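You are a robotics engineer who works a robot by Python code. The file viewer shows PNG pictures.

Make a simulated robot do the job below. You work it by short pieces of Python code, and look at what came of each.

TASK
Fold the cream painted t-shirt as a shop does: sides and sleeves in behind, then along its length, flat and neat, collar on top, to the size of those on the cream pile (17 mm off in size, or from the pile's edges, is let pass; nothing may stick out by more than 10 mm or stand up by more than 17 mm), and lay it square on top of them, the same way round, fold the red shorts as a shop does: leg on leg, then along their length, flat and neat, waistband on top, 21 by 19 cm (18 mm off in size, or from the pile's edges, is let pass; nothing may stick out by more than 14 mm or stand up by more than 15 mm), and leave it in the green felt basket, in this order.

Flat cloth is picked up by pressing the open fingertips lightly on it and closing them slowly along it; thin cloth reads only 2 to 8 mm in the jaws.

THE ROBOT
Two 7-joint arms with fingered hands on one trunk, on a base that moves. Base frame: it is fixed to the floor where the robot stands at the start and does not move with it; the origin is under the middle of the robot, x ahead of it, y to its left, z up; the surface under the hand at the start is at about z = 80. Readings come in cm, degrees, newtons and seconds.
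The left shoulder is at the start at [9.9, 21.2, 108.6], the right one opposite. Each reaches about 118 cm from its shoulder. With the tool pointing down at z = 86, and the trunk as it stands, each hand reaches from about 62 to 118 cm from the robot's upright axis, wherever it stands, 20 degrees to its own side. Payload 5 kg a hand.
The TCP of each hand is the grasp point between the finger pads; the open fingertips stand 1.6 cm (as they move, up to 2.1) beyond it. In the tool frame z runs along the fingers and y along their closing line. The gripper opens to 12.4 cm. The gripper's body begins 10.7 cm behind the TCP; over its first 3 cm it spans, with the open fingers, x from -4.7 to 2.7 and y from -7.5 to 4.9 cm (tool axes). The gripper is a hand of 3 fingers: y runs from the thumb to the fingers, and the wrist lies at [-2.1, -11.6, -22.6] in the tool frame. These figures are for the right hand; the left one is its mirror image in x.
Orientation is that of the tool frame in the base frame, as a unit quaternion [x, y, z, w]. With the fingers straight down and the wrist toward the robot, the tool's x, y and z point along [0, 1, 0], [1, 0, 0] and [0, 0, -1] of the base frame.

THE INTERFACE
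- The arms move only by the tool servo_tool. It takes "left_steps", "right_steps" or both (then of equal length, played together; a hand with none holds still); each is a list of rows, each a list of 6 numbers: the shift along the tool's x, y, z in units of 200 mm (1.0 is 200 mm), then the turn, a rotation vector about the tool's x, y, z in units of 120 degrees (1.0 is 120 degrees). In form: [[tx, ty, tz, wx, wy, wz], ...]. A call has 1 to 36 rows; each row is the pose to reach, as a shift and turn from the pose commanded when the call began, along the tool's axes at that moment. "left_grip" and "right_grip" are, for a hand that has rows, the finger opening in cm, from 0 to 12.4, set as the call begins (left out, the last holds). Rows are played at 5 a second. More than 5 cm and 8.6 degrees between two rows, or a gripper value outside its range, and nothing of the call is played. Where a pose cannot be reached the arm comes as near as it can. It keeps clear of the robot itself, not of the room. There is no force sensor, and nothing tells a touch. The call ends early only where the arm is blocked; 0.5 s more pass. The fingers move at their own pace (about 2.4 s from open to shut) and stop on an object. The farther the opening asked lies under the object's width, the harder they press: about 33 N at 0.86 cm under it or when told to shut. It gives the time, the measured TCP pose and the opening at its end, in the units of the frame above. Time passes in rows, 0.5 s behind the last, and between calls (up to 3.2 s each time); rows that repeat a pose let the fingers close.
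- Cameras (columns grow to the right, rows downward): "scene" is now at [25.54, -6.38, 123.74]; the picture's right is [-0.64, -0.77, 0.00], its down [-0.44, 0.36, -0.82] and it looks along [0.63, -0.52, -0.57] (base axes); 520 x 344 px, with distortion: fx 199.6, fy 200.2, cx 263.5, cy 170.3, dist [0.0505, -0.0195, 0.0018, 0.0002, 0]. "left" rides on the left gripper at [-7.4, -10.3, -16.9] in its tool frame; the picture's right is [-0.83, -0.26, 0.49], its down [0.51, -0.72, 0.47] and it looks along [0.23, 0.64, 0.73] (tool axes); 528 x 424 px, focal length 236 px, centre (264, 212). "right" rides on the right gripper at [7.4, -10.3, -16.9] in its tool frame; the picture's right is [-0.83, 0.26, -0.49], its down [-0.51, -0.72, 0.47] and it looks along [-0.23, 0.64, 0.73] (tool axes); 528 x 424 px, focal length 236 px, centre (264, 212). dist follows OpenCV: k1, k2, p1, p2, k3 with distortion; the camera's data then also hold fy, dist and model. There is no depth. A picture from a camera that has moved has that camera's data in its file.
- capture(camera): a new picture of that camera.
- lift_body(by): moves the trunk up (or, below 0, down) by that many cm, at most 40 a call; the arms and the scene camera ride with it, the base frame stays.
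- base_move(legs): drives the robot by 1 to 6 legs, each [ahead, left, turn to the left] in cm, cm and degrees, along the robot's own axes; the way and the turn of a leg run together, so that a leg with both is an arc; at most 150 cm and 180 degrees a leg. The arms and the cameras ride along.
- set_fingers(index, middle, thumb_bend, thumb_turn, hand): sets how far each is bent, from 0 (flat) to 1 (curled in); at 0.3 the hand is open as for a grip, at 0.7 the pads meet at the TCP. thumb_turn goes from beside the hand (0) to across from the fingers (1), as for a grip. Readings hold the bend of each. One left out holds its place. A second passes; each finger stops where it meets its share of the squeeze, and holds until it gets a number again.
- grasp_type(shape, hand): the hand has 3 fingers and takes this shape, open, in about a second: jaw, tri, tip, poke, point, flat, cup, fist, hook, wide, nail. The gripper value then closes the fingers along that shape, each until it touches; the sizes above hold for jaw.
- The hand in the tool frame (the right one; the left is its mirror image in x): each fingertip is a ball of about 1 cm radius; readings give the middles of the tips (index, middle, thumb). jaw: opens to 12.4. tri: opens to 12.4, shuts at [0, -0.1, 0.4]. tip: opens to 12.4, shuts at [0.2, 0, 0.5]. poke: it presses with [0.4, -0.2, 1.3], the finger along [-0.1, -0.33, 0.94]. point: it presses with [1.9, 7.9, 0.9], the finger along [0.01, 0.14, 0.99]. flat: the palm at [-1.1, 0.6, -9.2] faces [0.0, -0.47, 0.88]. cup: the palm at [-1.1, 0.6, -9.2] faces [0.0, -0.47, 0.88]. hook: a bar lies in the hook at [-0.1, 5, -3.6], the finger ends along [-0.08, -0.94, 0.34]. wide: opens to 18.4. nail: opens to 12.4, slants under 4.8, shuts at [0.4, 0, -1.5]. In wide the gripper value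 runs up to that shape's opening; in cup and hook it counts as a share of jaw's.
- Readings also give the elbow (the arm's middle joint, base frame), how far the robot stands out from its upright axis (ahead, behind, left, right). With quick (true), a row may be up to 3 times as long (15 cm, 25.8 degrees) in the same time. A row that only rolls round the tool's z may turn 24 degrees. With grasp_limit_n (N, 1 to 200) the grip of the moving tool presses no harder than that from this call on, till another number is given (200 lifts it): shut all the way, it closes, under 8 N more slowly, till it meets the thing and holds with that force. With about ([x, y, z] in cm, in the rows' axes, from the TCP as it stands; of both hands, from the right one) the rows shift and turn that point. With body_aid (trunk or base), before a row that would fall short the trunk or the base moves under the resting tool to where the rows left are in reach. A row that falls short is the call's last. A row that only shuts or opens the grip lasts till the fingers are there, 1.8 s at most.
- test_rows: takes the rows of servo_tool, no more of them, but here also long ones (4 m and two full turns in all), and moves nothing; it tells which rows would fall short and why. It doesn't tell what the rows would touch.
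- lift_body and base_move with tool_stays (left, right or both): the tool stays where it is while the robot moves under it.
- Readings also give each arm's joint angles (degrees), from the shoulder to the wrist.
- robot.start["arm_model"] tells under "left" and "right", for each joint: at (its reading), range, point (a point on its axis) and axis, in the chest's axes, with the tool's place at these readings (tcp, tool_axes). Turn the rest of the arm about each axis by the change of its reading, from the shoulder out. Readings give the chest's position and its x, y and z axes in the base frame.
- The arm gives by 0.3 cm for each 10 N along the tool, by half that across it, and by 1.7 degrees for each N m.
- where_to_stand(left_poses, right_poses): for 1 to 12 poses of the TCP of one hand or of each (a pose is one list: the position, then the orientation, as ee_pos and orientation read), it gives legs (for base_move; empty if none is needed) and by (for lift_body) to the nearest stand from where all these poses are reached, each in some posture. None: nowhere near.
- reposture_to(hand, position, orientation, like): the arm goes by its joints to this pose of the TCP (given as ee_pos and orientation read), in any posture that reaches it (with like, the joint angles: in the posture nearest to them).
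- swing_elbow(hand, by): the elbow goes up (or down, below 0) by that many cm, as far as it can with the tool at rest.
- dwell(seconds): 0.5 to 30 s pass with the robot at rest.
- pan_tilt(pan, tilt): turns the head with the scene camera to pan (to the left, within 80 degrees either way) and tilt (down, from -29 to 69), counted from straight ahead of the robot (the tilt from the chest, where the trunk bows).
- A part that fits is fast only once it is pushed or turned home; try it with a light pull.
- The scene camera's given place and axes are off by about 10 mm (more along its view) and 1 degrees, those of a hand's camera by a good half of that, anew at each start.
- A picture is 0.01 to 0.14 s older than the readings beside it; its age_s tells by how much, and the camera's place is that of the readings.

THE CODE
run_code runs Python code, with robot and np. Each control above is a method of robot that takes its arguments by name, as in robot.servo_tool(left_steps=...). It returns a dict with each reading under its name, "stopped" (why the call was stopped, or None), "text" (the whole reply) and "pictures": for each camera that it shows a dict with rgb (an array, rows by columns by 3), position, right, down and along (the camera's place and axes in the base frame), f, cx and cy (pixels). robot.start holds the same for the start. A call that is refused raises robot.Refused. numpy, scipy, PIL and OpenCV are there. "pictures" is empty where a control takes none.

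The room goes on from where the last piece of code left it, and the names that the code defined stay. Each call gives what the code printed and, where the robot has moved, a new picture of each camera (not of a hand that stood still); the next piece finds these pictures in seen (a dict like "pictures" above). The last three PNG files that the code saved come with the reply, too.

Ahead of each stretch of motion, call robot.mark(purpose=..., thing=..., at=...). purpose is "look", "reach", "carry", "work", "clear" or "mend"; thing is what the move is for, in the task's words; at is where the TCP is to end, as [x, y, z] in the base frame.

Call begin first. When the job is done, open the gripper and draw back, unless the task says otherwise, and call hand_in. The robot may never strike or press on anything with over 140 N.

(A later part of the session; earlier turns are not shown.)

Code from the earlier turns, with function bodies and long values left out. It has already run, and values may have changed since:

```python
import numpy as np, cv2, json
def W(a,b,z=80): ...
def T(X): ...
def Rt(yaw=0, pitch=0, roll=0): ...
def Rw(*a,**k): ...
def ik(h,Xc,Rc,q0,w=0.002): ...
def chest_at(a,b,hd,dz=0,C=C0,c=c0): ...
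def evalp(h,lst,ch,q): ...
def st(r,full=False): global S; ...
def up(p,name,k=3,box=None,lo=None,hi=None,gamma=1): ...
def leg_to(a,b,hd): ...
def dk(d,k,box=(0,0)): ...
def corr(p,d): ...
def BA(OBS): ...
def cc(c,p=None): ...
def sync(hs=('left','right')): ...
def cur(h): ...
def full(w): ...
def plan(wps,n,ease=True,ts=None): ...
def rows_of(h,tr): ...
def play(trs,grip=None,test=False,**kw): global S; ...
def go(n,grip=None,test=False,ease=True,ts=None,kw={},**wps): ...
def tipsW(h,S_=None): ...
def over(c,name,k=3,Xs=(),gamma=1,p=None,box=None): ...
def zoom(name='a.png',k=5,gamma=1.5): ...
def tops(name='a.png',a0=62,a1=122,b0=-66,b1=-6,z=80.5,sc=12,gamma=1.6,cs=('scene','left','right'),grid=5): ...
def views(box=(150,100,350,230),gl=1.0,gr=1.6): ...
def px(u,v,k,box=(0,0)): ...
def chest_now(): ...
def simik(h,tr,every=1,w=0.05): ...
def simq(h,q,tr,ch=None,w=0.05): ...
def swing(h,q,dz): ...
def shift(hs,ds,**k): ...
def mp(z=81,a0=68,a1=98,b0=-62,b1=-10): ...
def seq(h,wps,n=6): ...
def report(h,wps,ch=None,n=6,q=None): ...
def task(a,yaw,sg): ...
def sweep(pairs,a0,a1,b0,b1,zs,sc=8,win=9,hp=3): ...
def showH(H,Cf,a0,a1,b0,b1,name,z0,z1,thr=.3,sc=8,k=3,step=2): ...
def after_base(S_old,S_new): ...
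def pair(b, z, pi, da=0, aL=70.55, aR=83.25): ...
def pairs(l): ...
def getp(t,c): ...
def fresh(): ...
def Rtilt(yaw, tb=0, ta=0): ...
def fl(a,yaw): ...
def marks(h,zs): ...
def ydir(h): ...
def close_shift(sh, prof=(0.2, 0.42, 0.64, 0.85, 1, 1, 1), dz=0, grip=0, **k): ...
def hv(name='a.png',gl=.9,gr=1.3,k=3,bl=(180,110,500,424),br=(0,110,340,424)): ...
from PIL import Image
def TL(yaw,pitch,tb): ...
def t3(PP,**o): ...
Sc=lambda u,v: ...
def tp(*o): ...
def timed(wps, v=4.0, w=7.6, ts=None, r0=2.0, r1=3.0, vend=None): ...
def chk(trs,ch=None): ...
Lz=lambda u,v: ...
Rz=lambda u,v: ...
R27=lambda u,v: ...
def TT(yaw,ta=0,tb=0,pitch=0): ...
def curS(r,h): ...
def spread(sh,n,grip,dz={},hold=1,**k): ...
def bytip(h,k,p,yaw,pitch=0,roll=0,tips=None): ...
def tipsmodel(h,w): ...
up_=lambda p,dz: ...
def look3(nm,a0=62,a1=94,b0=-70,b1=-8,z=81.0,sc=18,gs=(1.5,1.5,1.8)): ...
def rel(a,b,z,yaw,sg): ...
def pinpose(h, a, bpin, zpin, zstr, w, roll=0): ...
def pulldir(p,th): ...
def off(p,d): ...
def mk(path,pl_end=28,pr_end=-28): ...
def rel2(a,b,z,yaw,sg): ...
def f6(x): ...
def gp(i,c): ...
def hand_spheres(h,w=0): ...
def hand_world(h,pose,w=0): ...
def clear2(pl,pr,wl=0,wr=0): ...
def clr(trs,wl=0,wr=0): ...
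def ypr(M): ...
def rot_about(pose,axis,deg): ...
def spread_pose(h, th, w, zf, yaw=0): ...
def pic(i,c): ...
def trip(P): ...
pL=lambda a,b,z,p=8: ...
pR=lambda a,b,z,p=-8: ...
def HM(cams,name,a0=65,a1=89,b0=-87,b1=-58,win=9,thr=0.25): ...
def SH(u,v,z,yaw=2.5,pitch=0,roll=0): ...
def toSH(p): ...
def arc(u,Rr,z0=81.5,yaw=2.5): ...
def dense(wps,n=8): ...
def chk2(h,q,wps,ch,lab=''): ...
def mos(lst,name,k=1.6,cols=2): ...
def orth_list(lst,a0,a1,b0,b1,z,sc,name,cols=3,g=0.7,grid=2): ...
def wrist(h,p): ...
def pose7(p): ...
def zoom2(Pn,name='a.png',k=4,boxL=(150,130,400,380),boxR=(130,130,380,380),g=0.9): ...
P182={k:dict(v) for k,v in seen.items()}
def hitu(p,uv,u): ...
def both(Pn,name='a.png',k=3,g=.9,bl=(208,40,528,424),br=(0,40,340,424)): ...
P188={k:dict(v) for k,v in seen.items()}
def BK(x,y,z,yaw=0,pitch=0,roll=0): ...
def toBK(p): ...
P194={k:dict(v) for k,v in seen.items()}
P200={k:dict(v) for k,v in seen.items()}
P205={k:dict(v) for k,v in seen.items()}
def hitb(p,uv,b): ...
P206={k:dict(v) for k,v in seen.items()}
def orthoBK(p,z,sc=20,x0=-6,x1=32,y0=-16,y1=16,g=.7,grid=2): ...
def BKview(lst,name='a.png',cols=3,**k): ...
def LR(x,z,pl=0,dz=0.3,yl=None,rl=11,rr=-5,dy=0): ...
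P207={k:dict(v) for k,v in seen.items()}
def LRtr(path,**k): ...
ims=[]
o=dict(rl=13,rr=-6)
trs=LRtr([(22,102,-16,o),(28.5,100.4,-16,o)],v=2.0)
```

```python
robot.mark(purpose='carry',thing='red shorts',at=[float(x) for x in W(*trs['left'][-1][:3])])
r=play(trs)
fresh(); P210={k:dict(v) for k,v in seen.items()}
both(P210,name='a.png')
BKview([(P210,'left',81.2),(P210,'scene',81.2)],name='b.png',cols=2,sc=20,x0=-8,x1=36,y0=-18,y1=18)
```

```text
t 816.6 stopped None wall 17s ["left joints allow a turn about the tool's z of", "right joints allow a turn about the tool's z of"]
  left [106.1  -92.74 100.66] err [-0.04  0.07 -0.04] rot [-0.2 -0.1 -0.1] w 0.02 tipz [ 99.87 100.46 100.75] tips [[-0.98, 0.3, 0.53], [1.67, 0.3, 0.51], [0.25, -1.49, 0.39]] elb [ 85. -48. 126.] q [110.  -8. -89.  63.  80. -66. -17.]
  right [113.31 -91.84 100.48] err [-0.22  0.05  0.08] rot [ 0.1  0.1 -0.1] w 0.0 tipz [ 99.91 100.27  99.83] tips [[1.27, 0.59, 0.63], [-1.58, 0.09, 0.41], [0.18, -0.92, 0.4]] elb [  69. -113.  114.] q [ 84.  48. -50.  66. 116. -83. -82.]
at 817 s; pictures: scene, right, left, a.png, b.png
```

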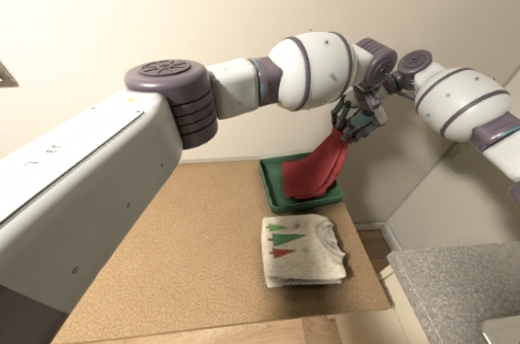

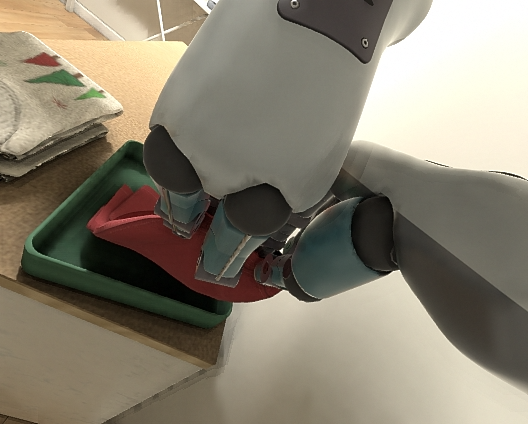

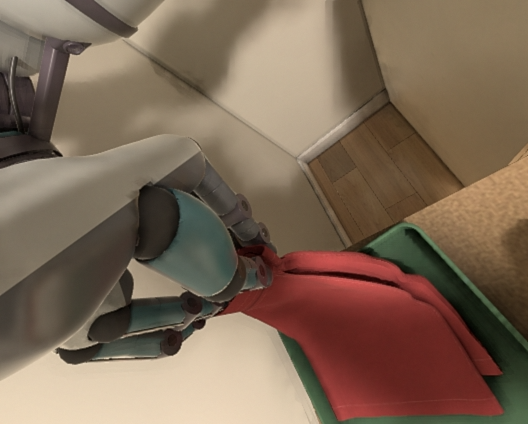

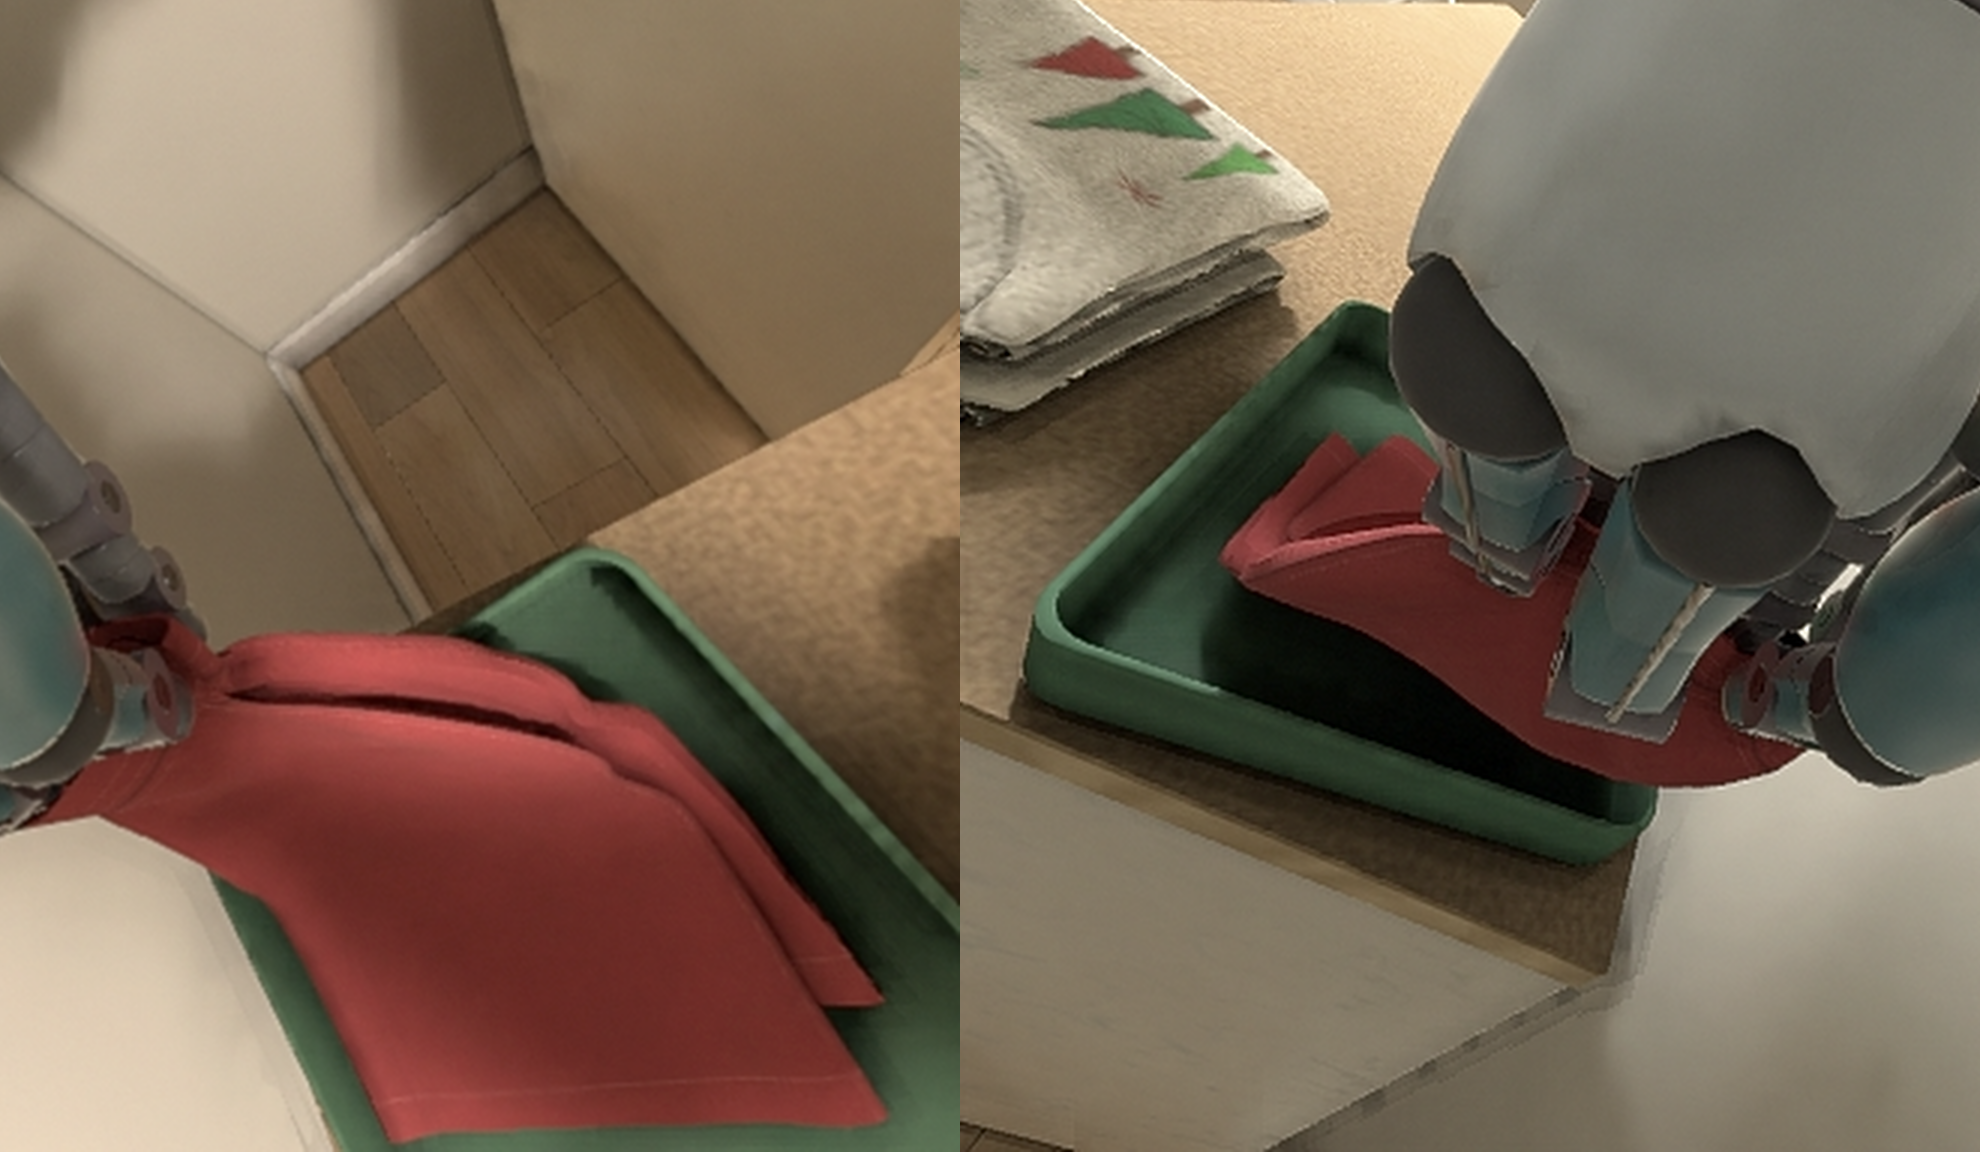

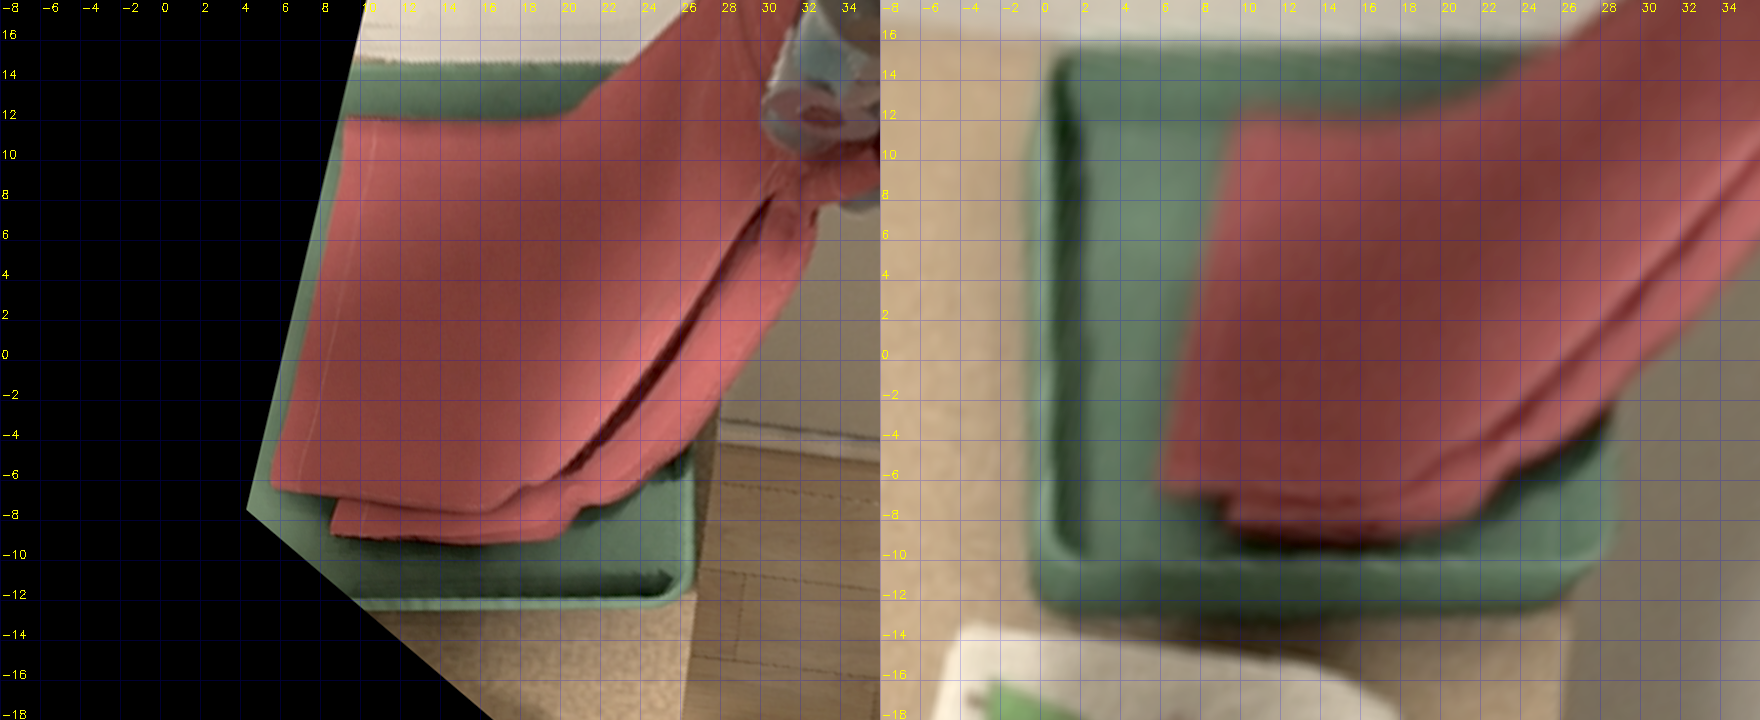

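```python
ims=[]
for Pn in [P205,P206,P207]:
    ims.append(np.hstack([over('left',None,k=2,gamma=.8,p=Pn['left'],box=(150,120,528,424)),over('right',None,k=2,gamma=.8,p=Pn['right'],box=(0,120,378,424))]))
Image.fromarray(np.vstack(ims)).save('a.png')
for c in ('left','right','scene'): print(c,toBK(T(np.array(cc(c,P210[c])['position']))))
```

```text
left [ 21.92 -11.49 117.68]
right [ 41.58  -4.43 113.33]
scene [-11.99 -48.62 142.73]
at 817 s; pictures: a.png
```

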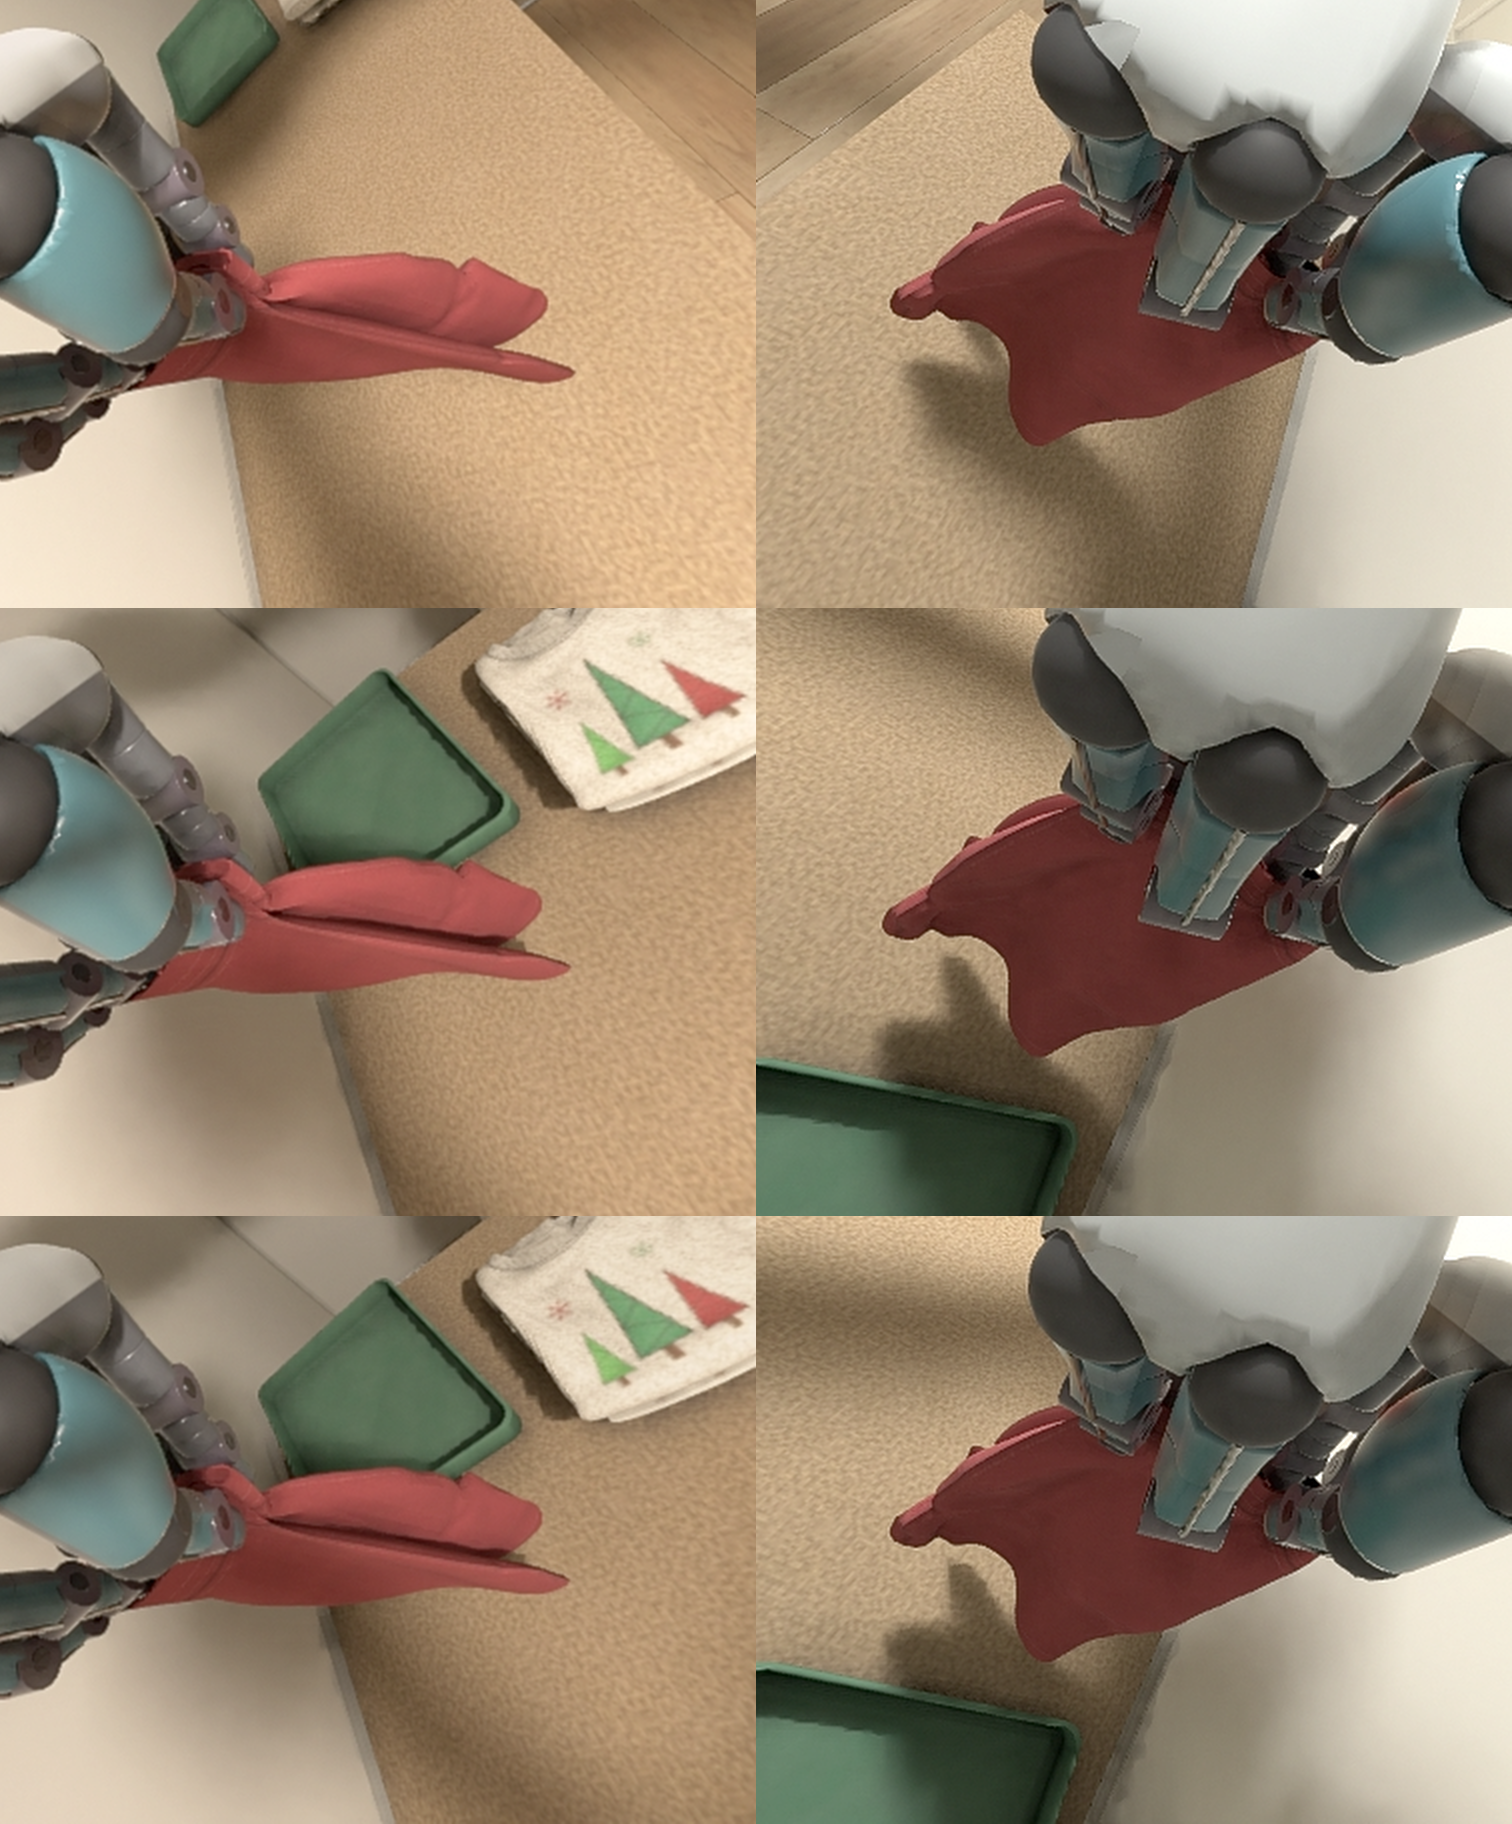

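```python
a=over('left',None,k=5,gamma=.6,p=P210['left'],box=(200,210,528,424))
Image.fromarray(a).save('a.png')
over('scene','b.png',k=10,gamma=.6,p=P210['scene'],box=(245,105,375,225))
over('right','c.png',k=5,gamma=.6,p=P210['right'],box=(10,130,310,340))
```

```text
at 817 s; pictures: a.png, b.png, c.png
```

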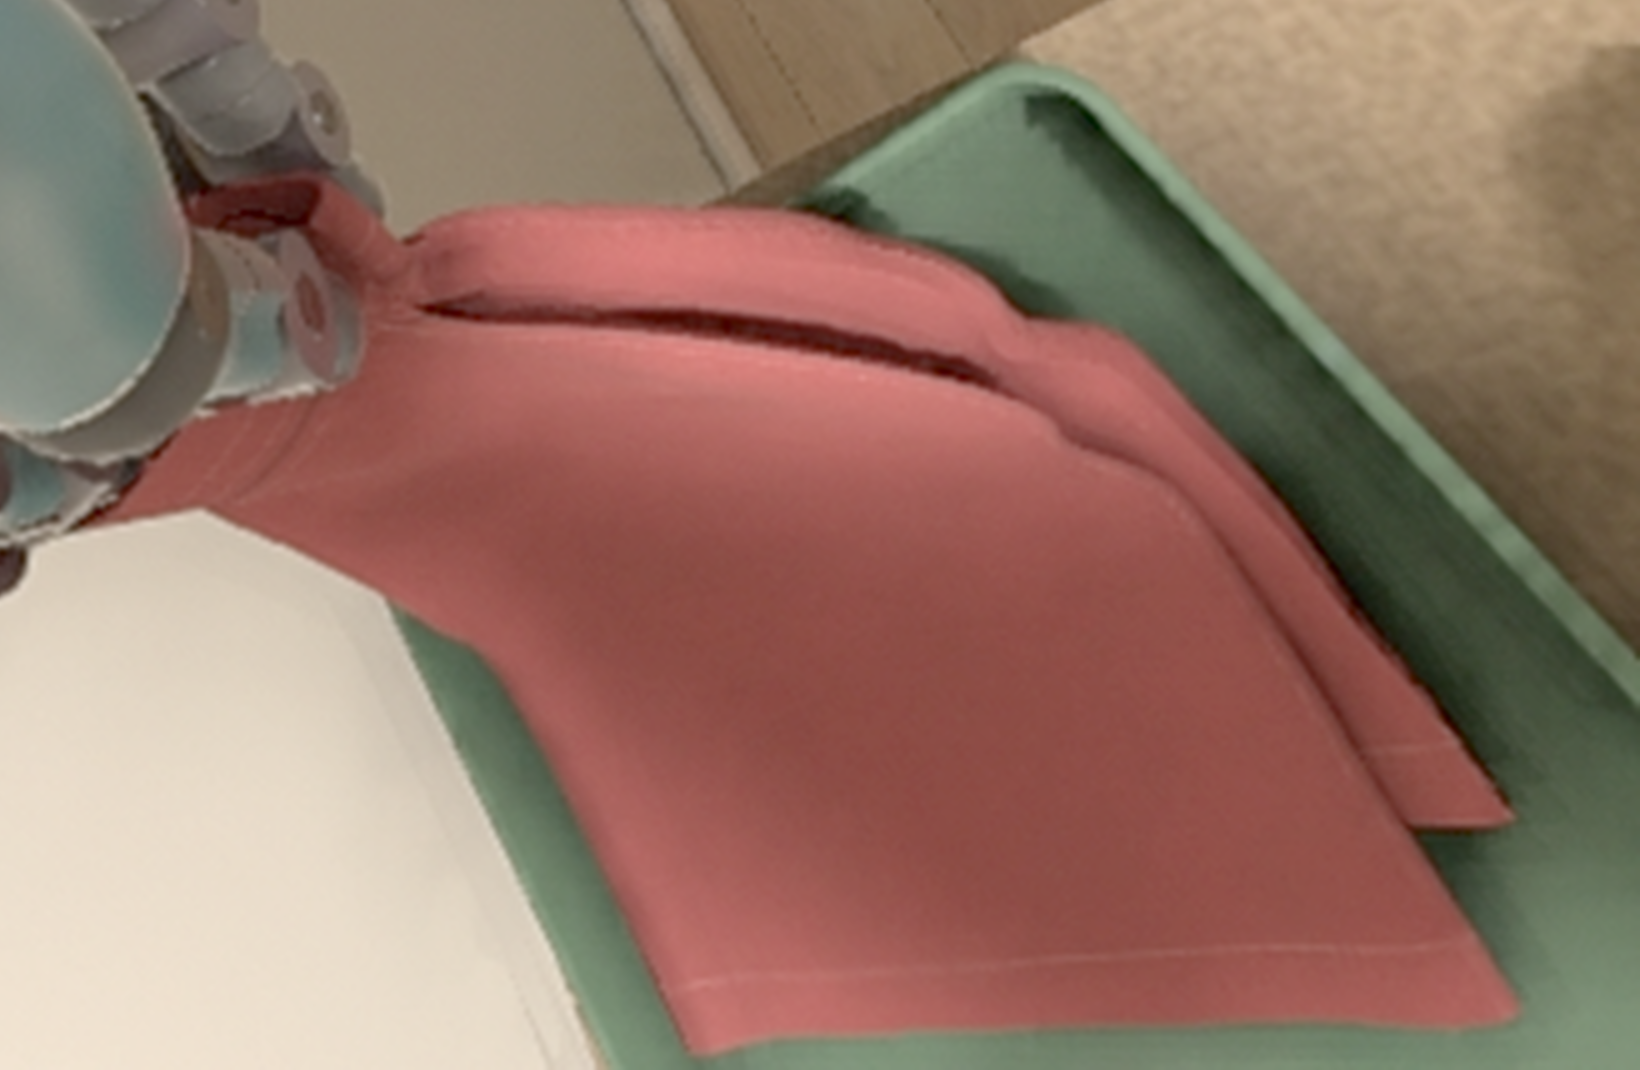

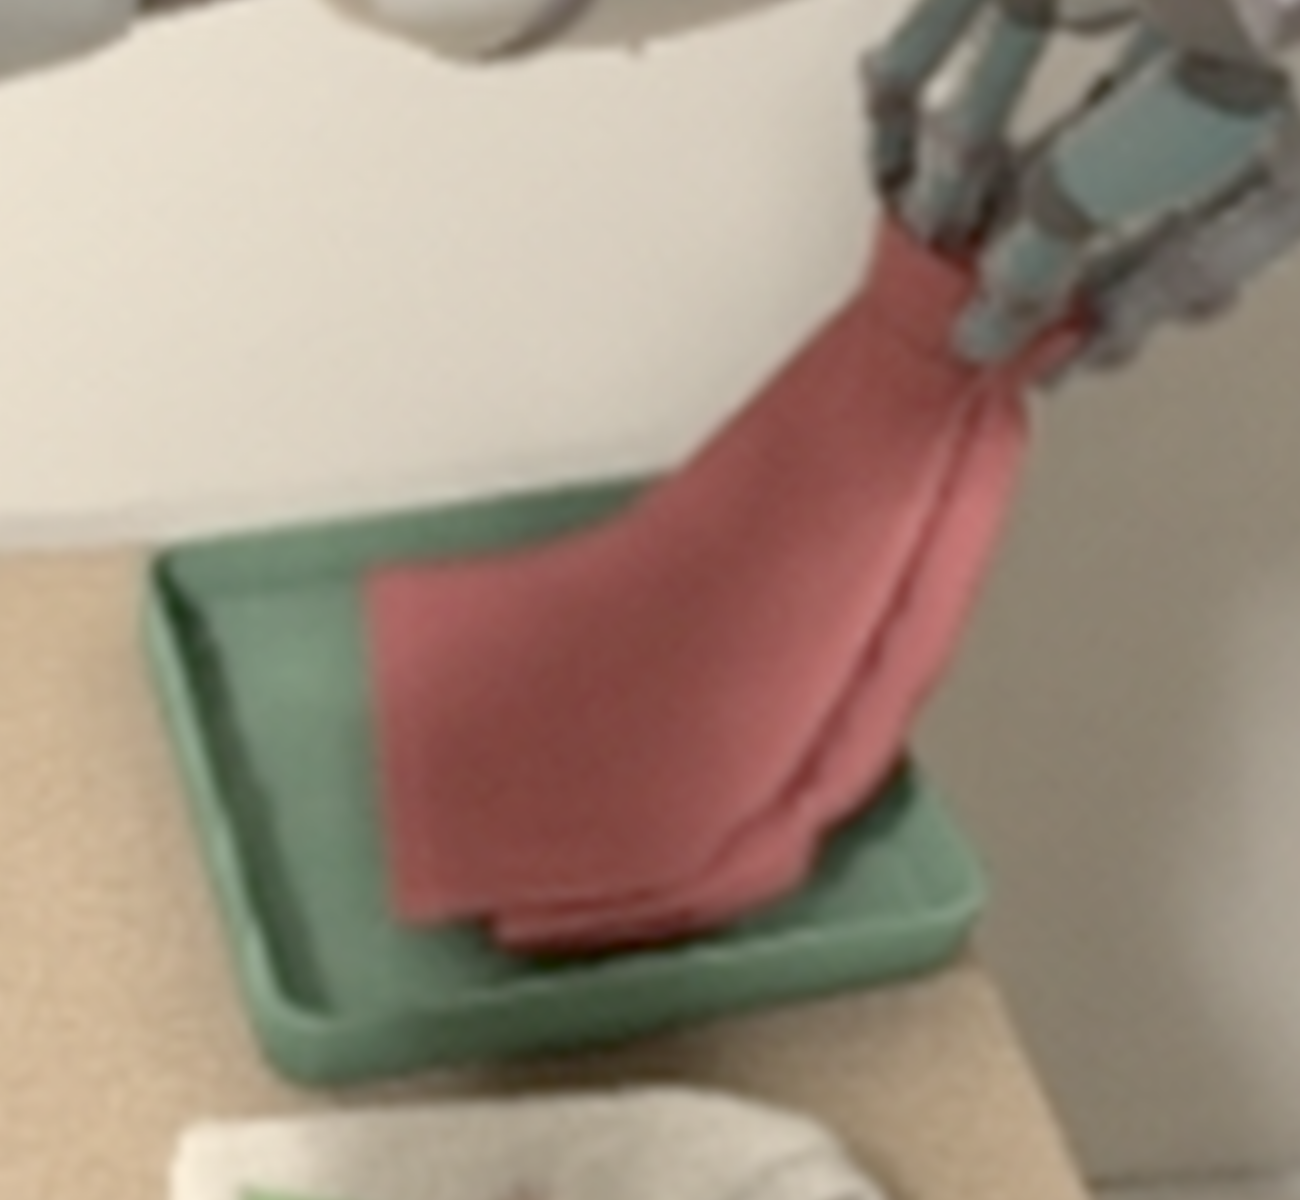

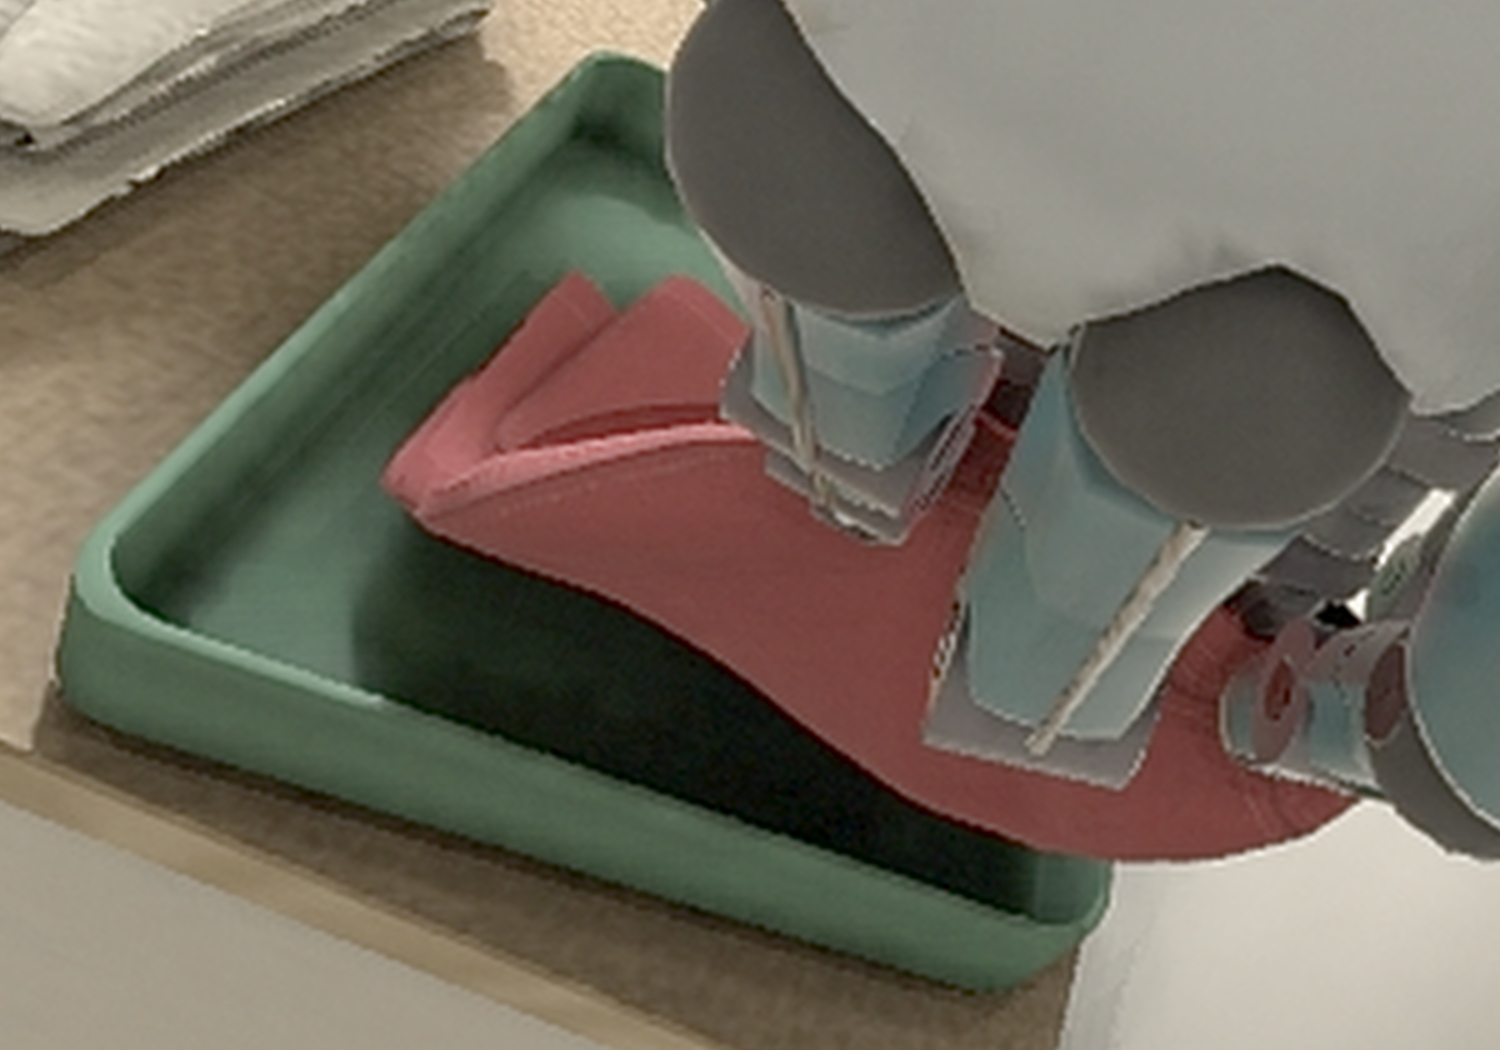

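```python
def tb(*o):
    X,r=tp(*o); return toBK(X).tolist(),r
Lf=lambda u,v:(P210,'left',px(u,v,5,(200,210))); Sf=lambda u,v:(P210,'scene',px(u,v,10,(245,105))); Rf=lambda u,v:(P210,'right',px(u,v,5,(10,130)))
print('top outer corner',tb(Lf(1518,1012),Sf(400,917),Rf(678,274)))
print('bot outer corner',tb(Lf(1512,820),Sf(500,945),Rf(577,269)))
print('top inner corner',tb(Lf(703,1055),Sf(365,572)))
print('crotch',tb(Lf(472,642),Sf(600,535)))
print('roll waistband bottom',tb(Lf(203,510),Sf(866,280)))
print('bot step',tb(Lf(1030,320),Sf(818,838),Rf(412,515)))
print('bot step2',tb(Lf(1110,330),Sf(800,880),Rf(382,482)))
print('top step',tb(Lf(1160,472),Sf(700,872)))
print('outer waistband bottom',tb(Lf(420,305),Sf(980,390)))
for h in ('left','right'): print(h,[toBK(t) for t in tipsW(h)])
```

```text
top outer corner ([5.85, -6.42, 81.61], [[-0.2, -1.2], [-0.2, -0.2], [-0.0, -0.1]])
bot outer corner ([8.91, -8.85, 82.37], [[1.5, -0.5], [-0.1, -0.3], [0.1, 0.4]])
top inner corner ([9.5, 11.24, 82.14], [[-0.1, 0.2], [0.0, 0.0]])
crotch ([20.87, 12.39, 81.26], [[0.2, -0.3], [-0.1, -0.1]])
roll waistband bottom ([25.52, 5.08, 99.29], [[-1.9, 2.4], [0.4, 0.6]])
bot step ([21.22, -7.94, 84.41], [[0.6, -2.0], [-0.4, -0.2], [0.9, 0.0]])
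bot step2 ([20.16, -9.08, 83.63], [[0.4, -1.6], [-0.5, -0.3], [0.1, 0.1]])
top step ([17.03, -7.76, 83.12], [[0.1, -0.4], [-0.1, -0.1]])
outer waistband bottom ([26.18, -1.8, 99.76], [[-0.2, 0.5], [0.1, 0.1]])
left [array([ 56.94, -51.08,  99.87]), array([ 58.16, -48.81, 100.46]), array([ 55.96, -49.35, 100.75])]
right [array([ 58.82, -44.26,  99.91]), array([ 60.78, -42.15, 100.27]), array([ 60.69, -44.13,  99.83])]
at 817 s; pictures: none, as the robot has not moved
```

```python
o1=dict(rl=13,rr=-6,dy=0.5,dz=0.7); o2=dict(rl=13,rr=-6,dy=1.0,dz=1.15)
trs=LRtr([(23.5,104.4,-14,o1),(19.0,107.4,-11,o2)],v=2.0)
chk(trs); clr(trs,1,1); r=play(trs,test=True)
print(wrist('right',trs['right'][-1]), clear2(cur('left'),cur('right'),1,1), clear2(trs['left'][-1],trs['right'][-1],1,1))
```

```text
left 9 rows; maxstep 3.0 |q6|min 67.0 err 0.0 marg 15.0 end [113.   6. -84.  79.  83. -68. -15.] elb [ 86. -35. 129.]
right 9 rows; maxstep 2.0 |q6|min 80.0 err 0.0 marg 32.0 end [ 91.  45. -53.  75. 111. -80. -67.] elb [  72. -111.  117.]
hand clearance 0.8
every row is in reach
left fingertips at the last pose, as now bent (base frame): [[63.0, -118.4, 107.8], [65.4, -119.3, 108.4], [64.6, -117.1, 108.5]]
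right fingertips at the last pose, as now bent (base frame): [[70.2, -119.5, 107.0], [72.6, -121.2, 107.4], [70.6, -121.3, 107.0]]
[113.1 -98.1 127.5] 0.8316472627081026 0.9841391673017106
at 817 s; pictures: scene
```

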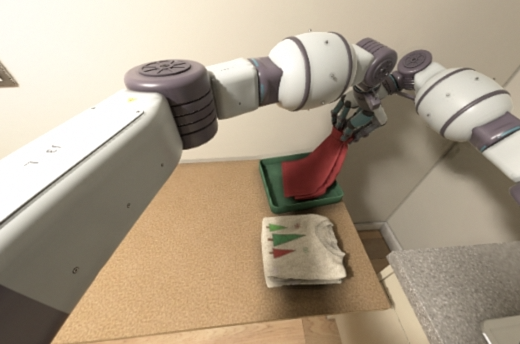

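```python
robot.mark(purpose='work',thing='red shorts',at=[float(x) for x in W(*trs['left'][-1][:3])])
r=play(trs)
fresh(); P211={k:dict(v) for k,v in seen.items()}
both(P211,name='a.png',g=.7)
BKview([(P211,'left',81.5),(P211,'scene',81.5)],name='b.png',cols=2,sc=20,x0=-8,x1=36,y0=-18,y1=18)
```

```text
t 819.0 stopped None wall 18s ["left joints allow a turn about the tool's z of", "right joints allow a turn about the tool's z of"]
  left [105.94 -83.19 108.5 ] err [-0.03  0.07 -0.05] rot [-0.3 -0.3  0.1] w 0.02 tipz [107.72 108.18 108.46] tips [[-0.98, 0.3, 0.53], [1.65, 0.42, 0.62], [0.25, -1.49, 0.39]] elb [ 86. -35. 129.] q [112.   6. -84.  79.  83. -68. -15.]
  right [113.45 -82.22 107.6 ] err [0.08 0.12 0.2 ] rot [0.  0.  0.1] w 0.0 tipz [106.96 107.38 107.03] tips [[1.37, 0.6, 0.63], [-1.58, 0.09, 0.41], [0.26, -0.91, 0.38]] elb [  72. -111.  117.] q [ 91.  45. -53.  76. 111. -80. -67.]
at 819 s; pictures: scene, right, left, a.png, b.png
```

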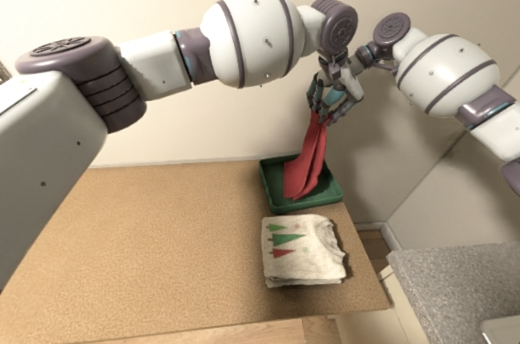

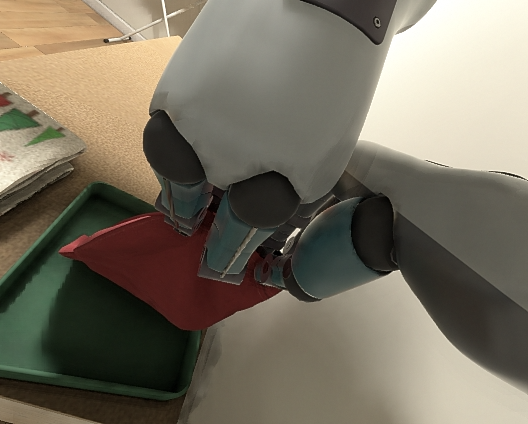

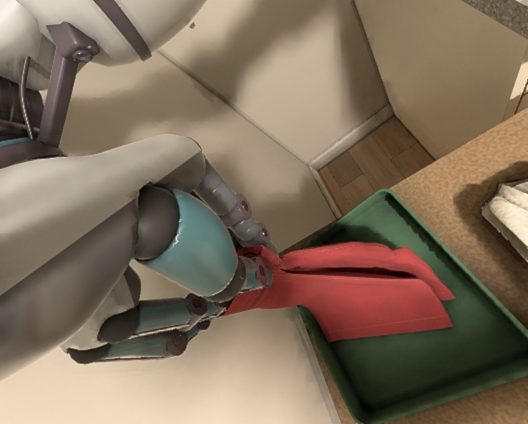

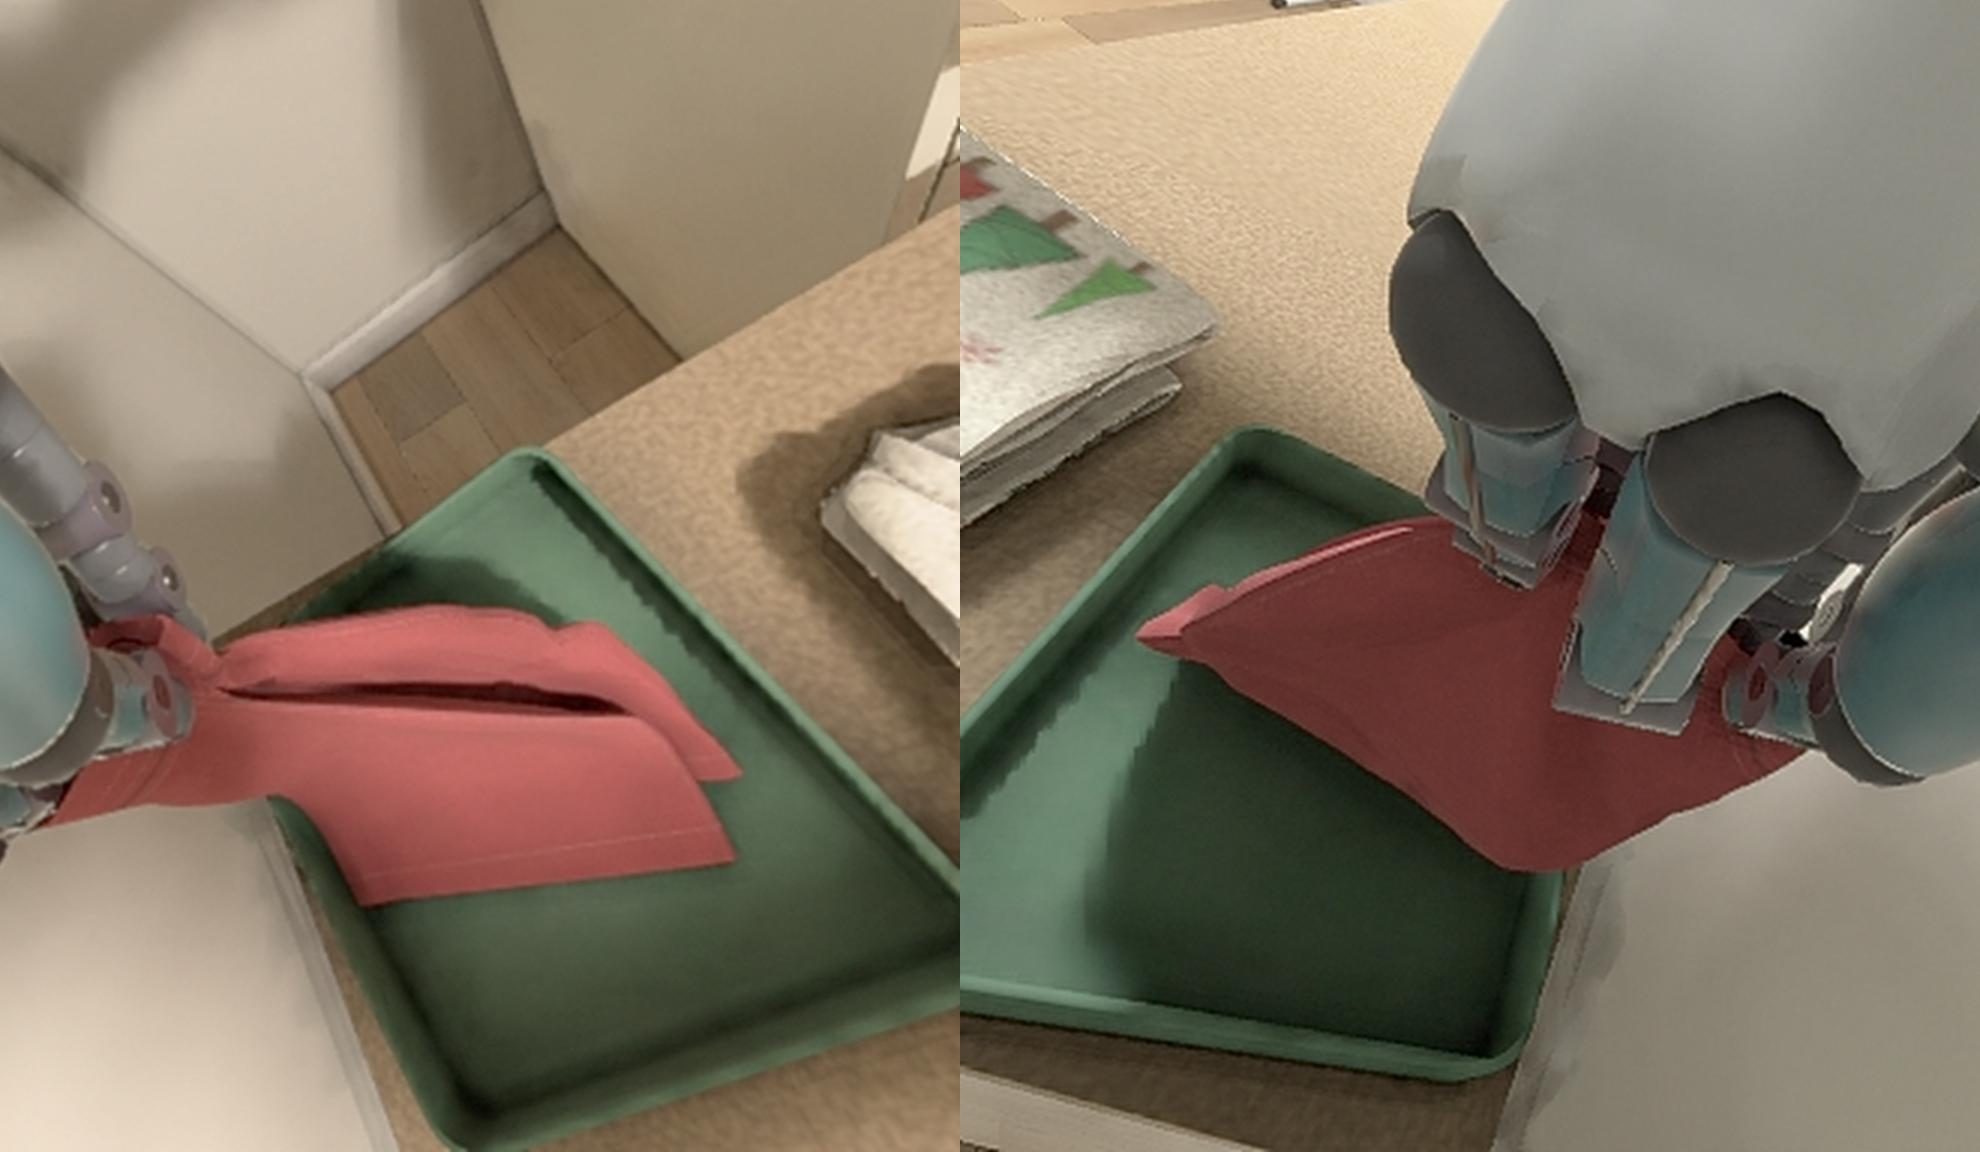

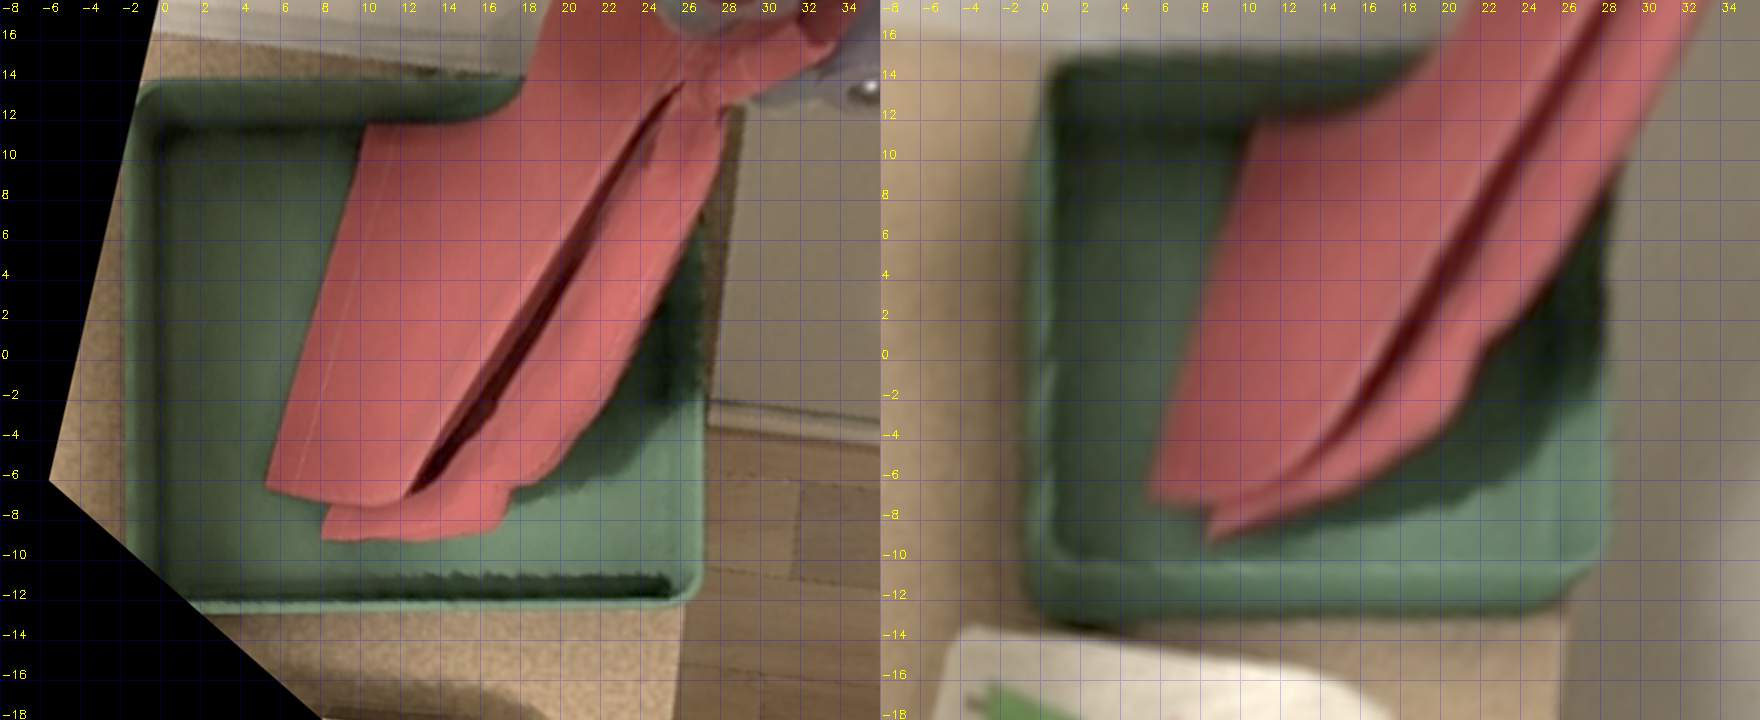

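```python
over('left','a.png',k=6,gamma=.6,p=P211['left'],box=(200,210,470,370))
over('scene','b.png',k=10,gamma=.6,p=P211['scene'],box=(245,85,365,215))
over('right','c.png',k=5,gamma=.6,p=P211['right'],box=(30,170,320,410))
for c in ('left','right','scene'): print(c,toBK(T(np.array(cc(c,P211[c])['position']))))
```

```text
left [ 10.92 -10.42 124.96]
right [ 30.95  -3.28 121.68]
scene [-11.96 -48.65 142.78]
at 819 s; pictures: a.png, b.png, c.png
```

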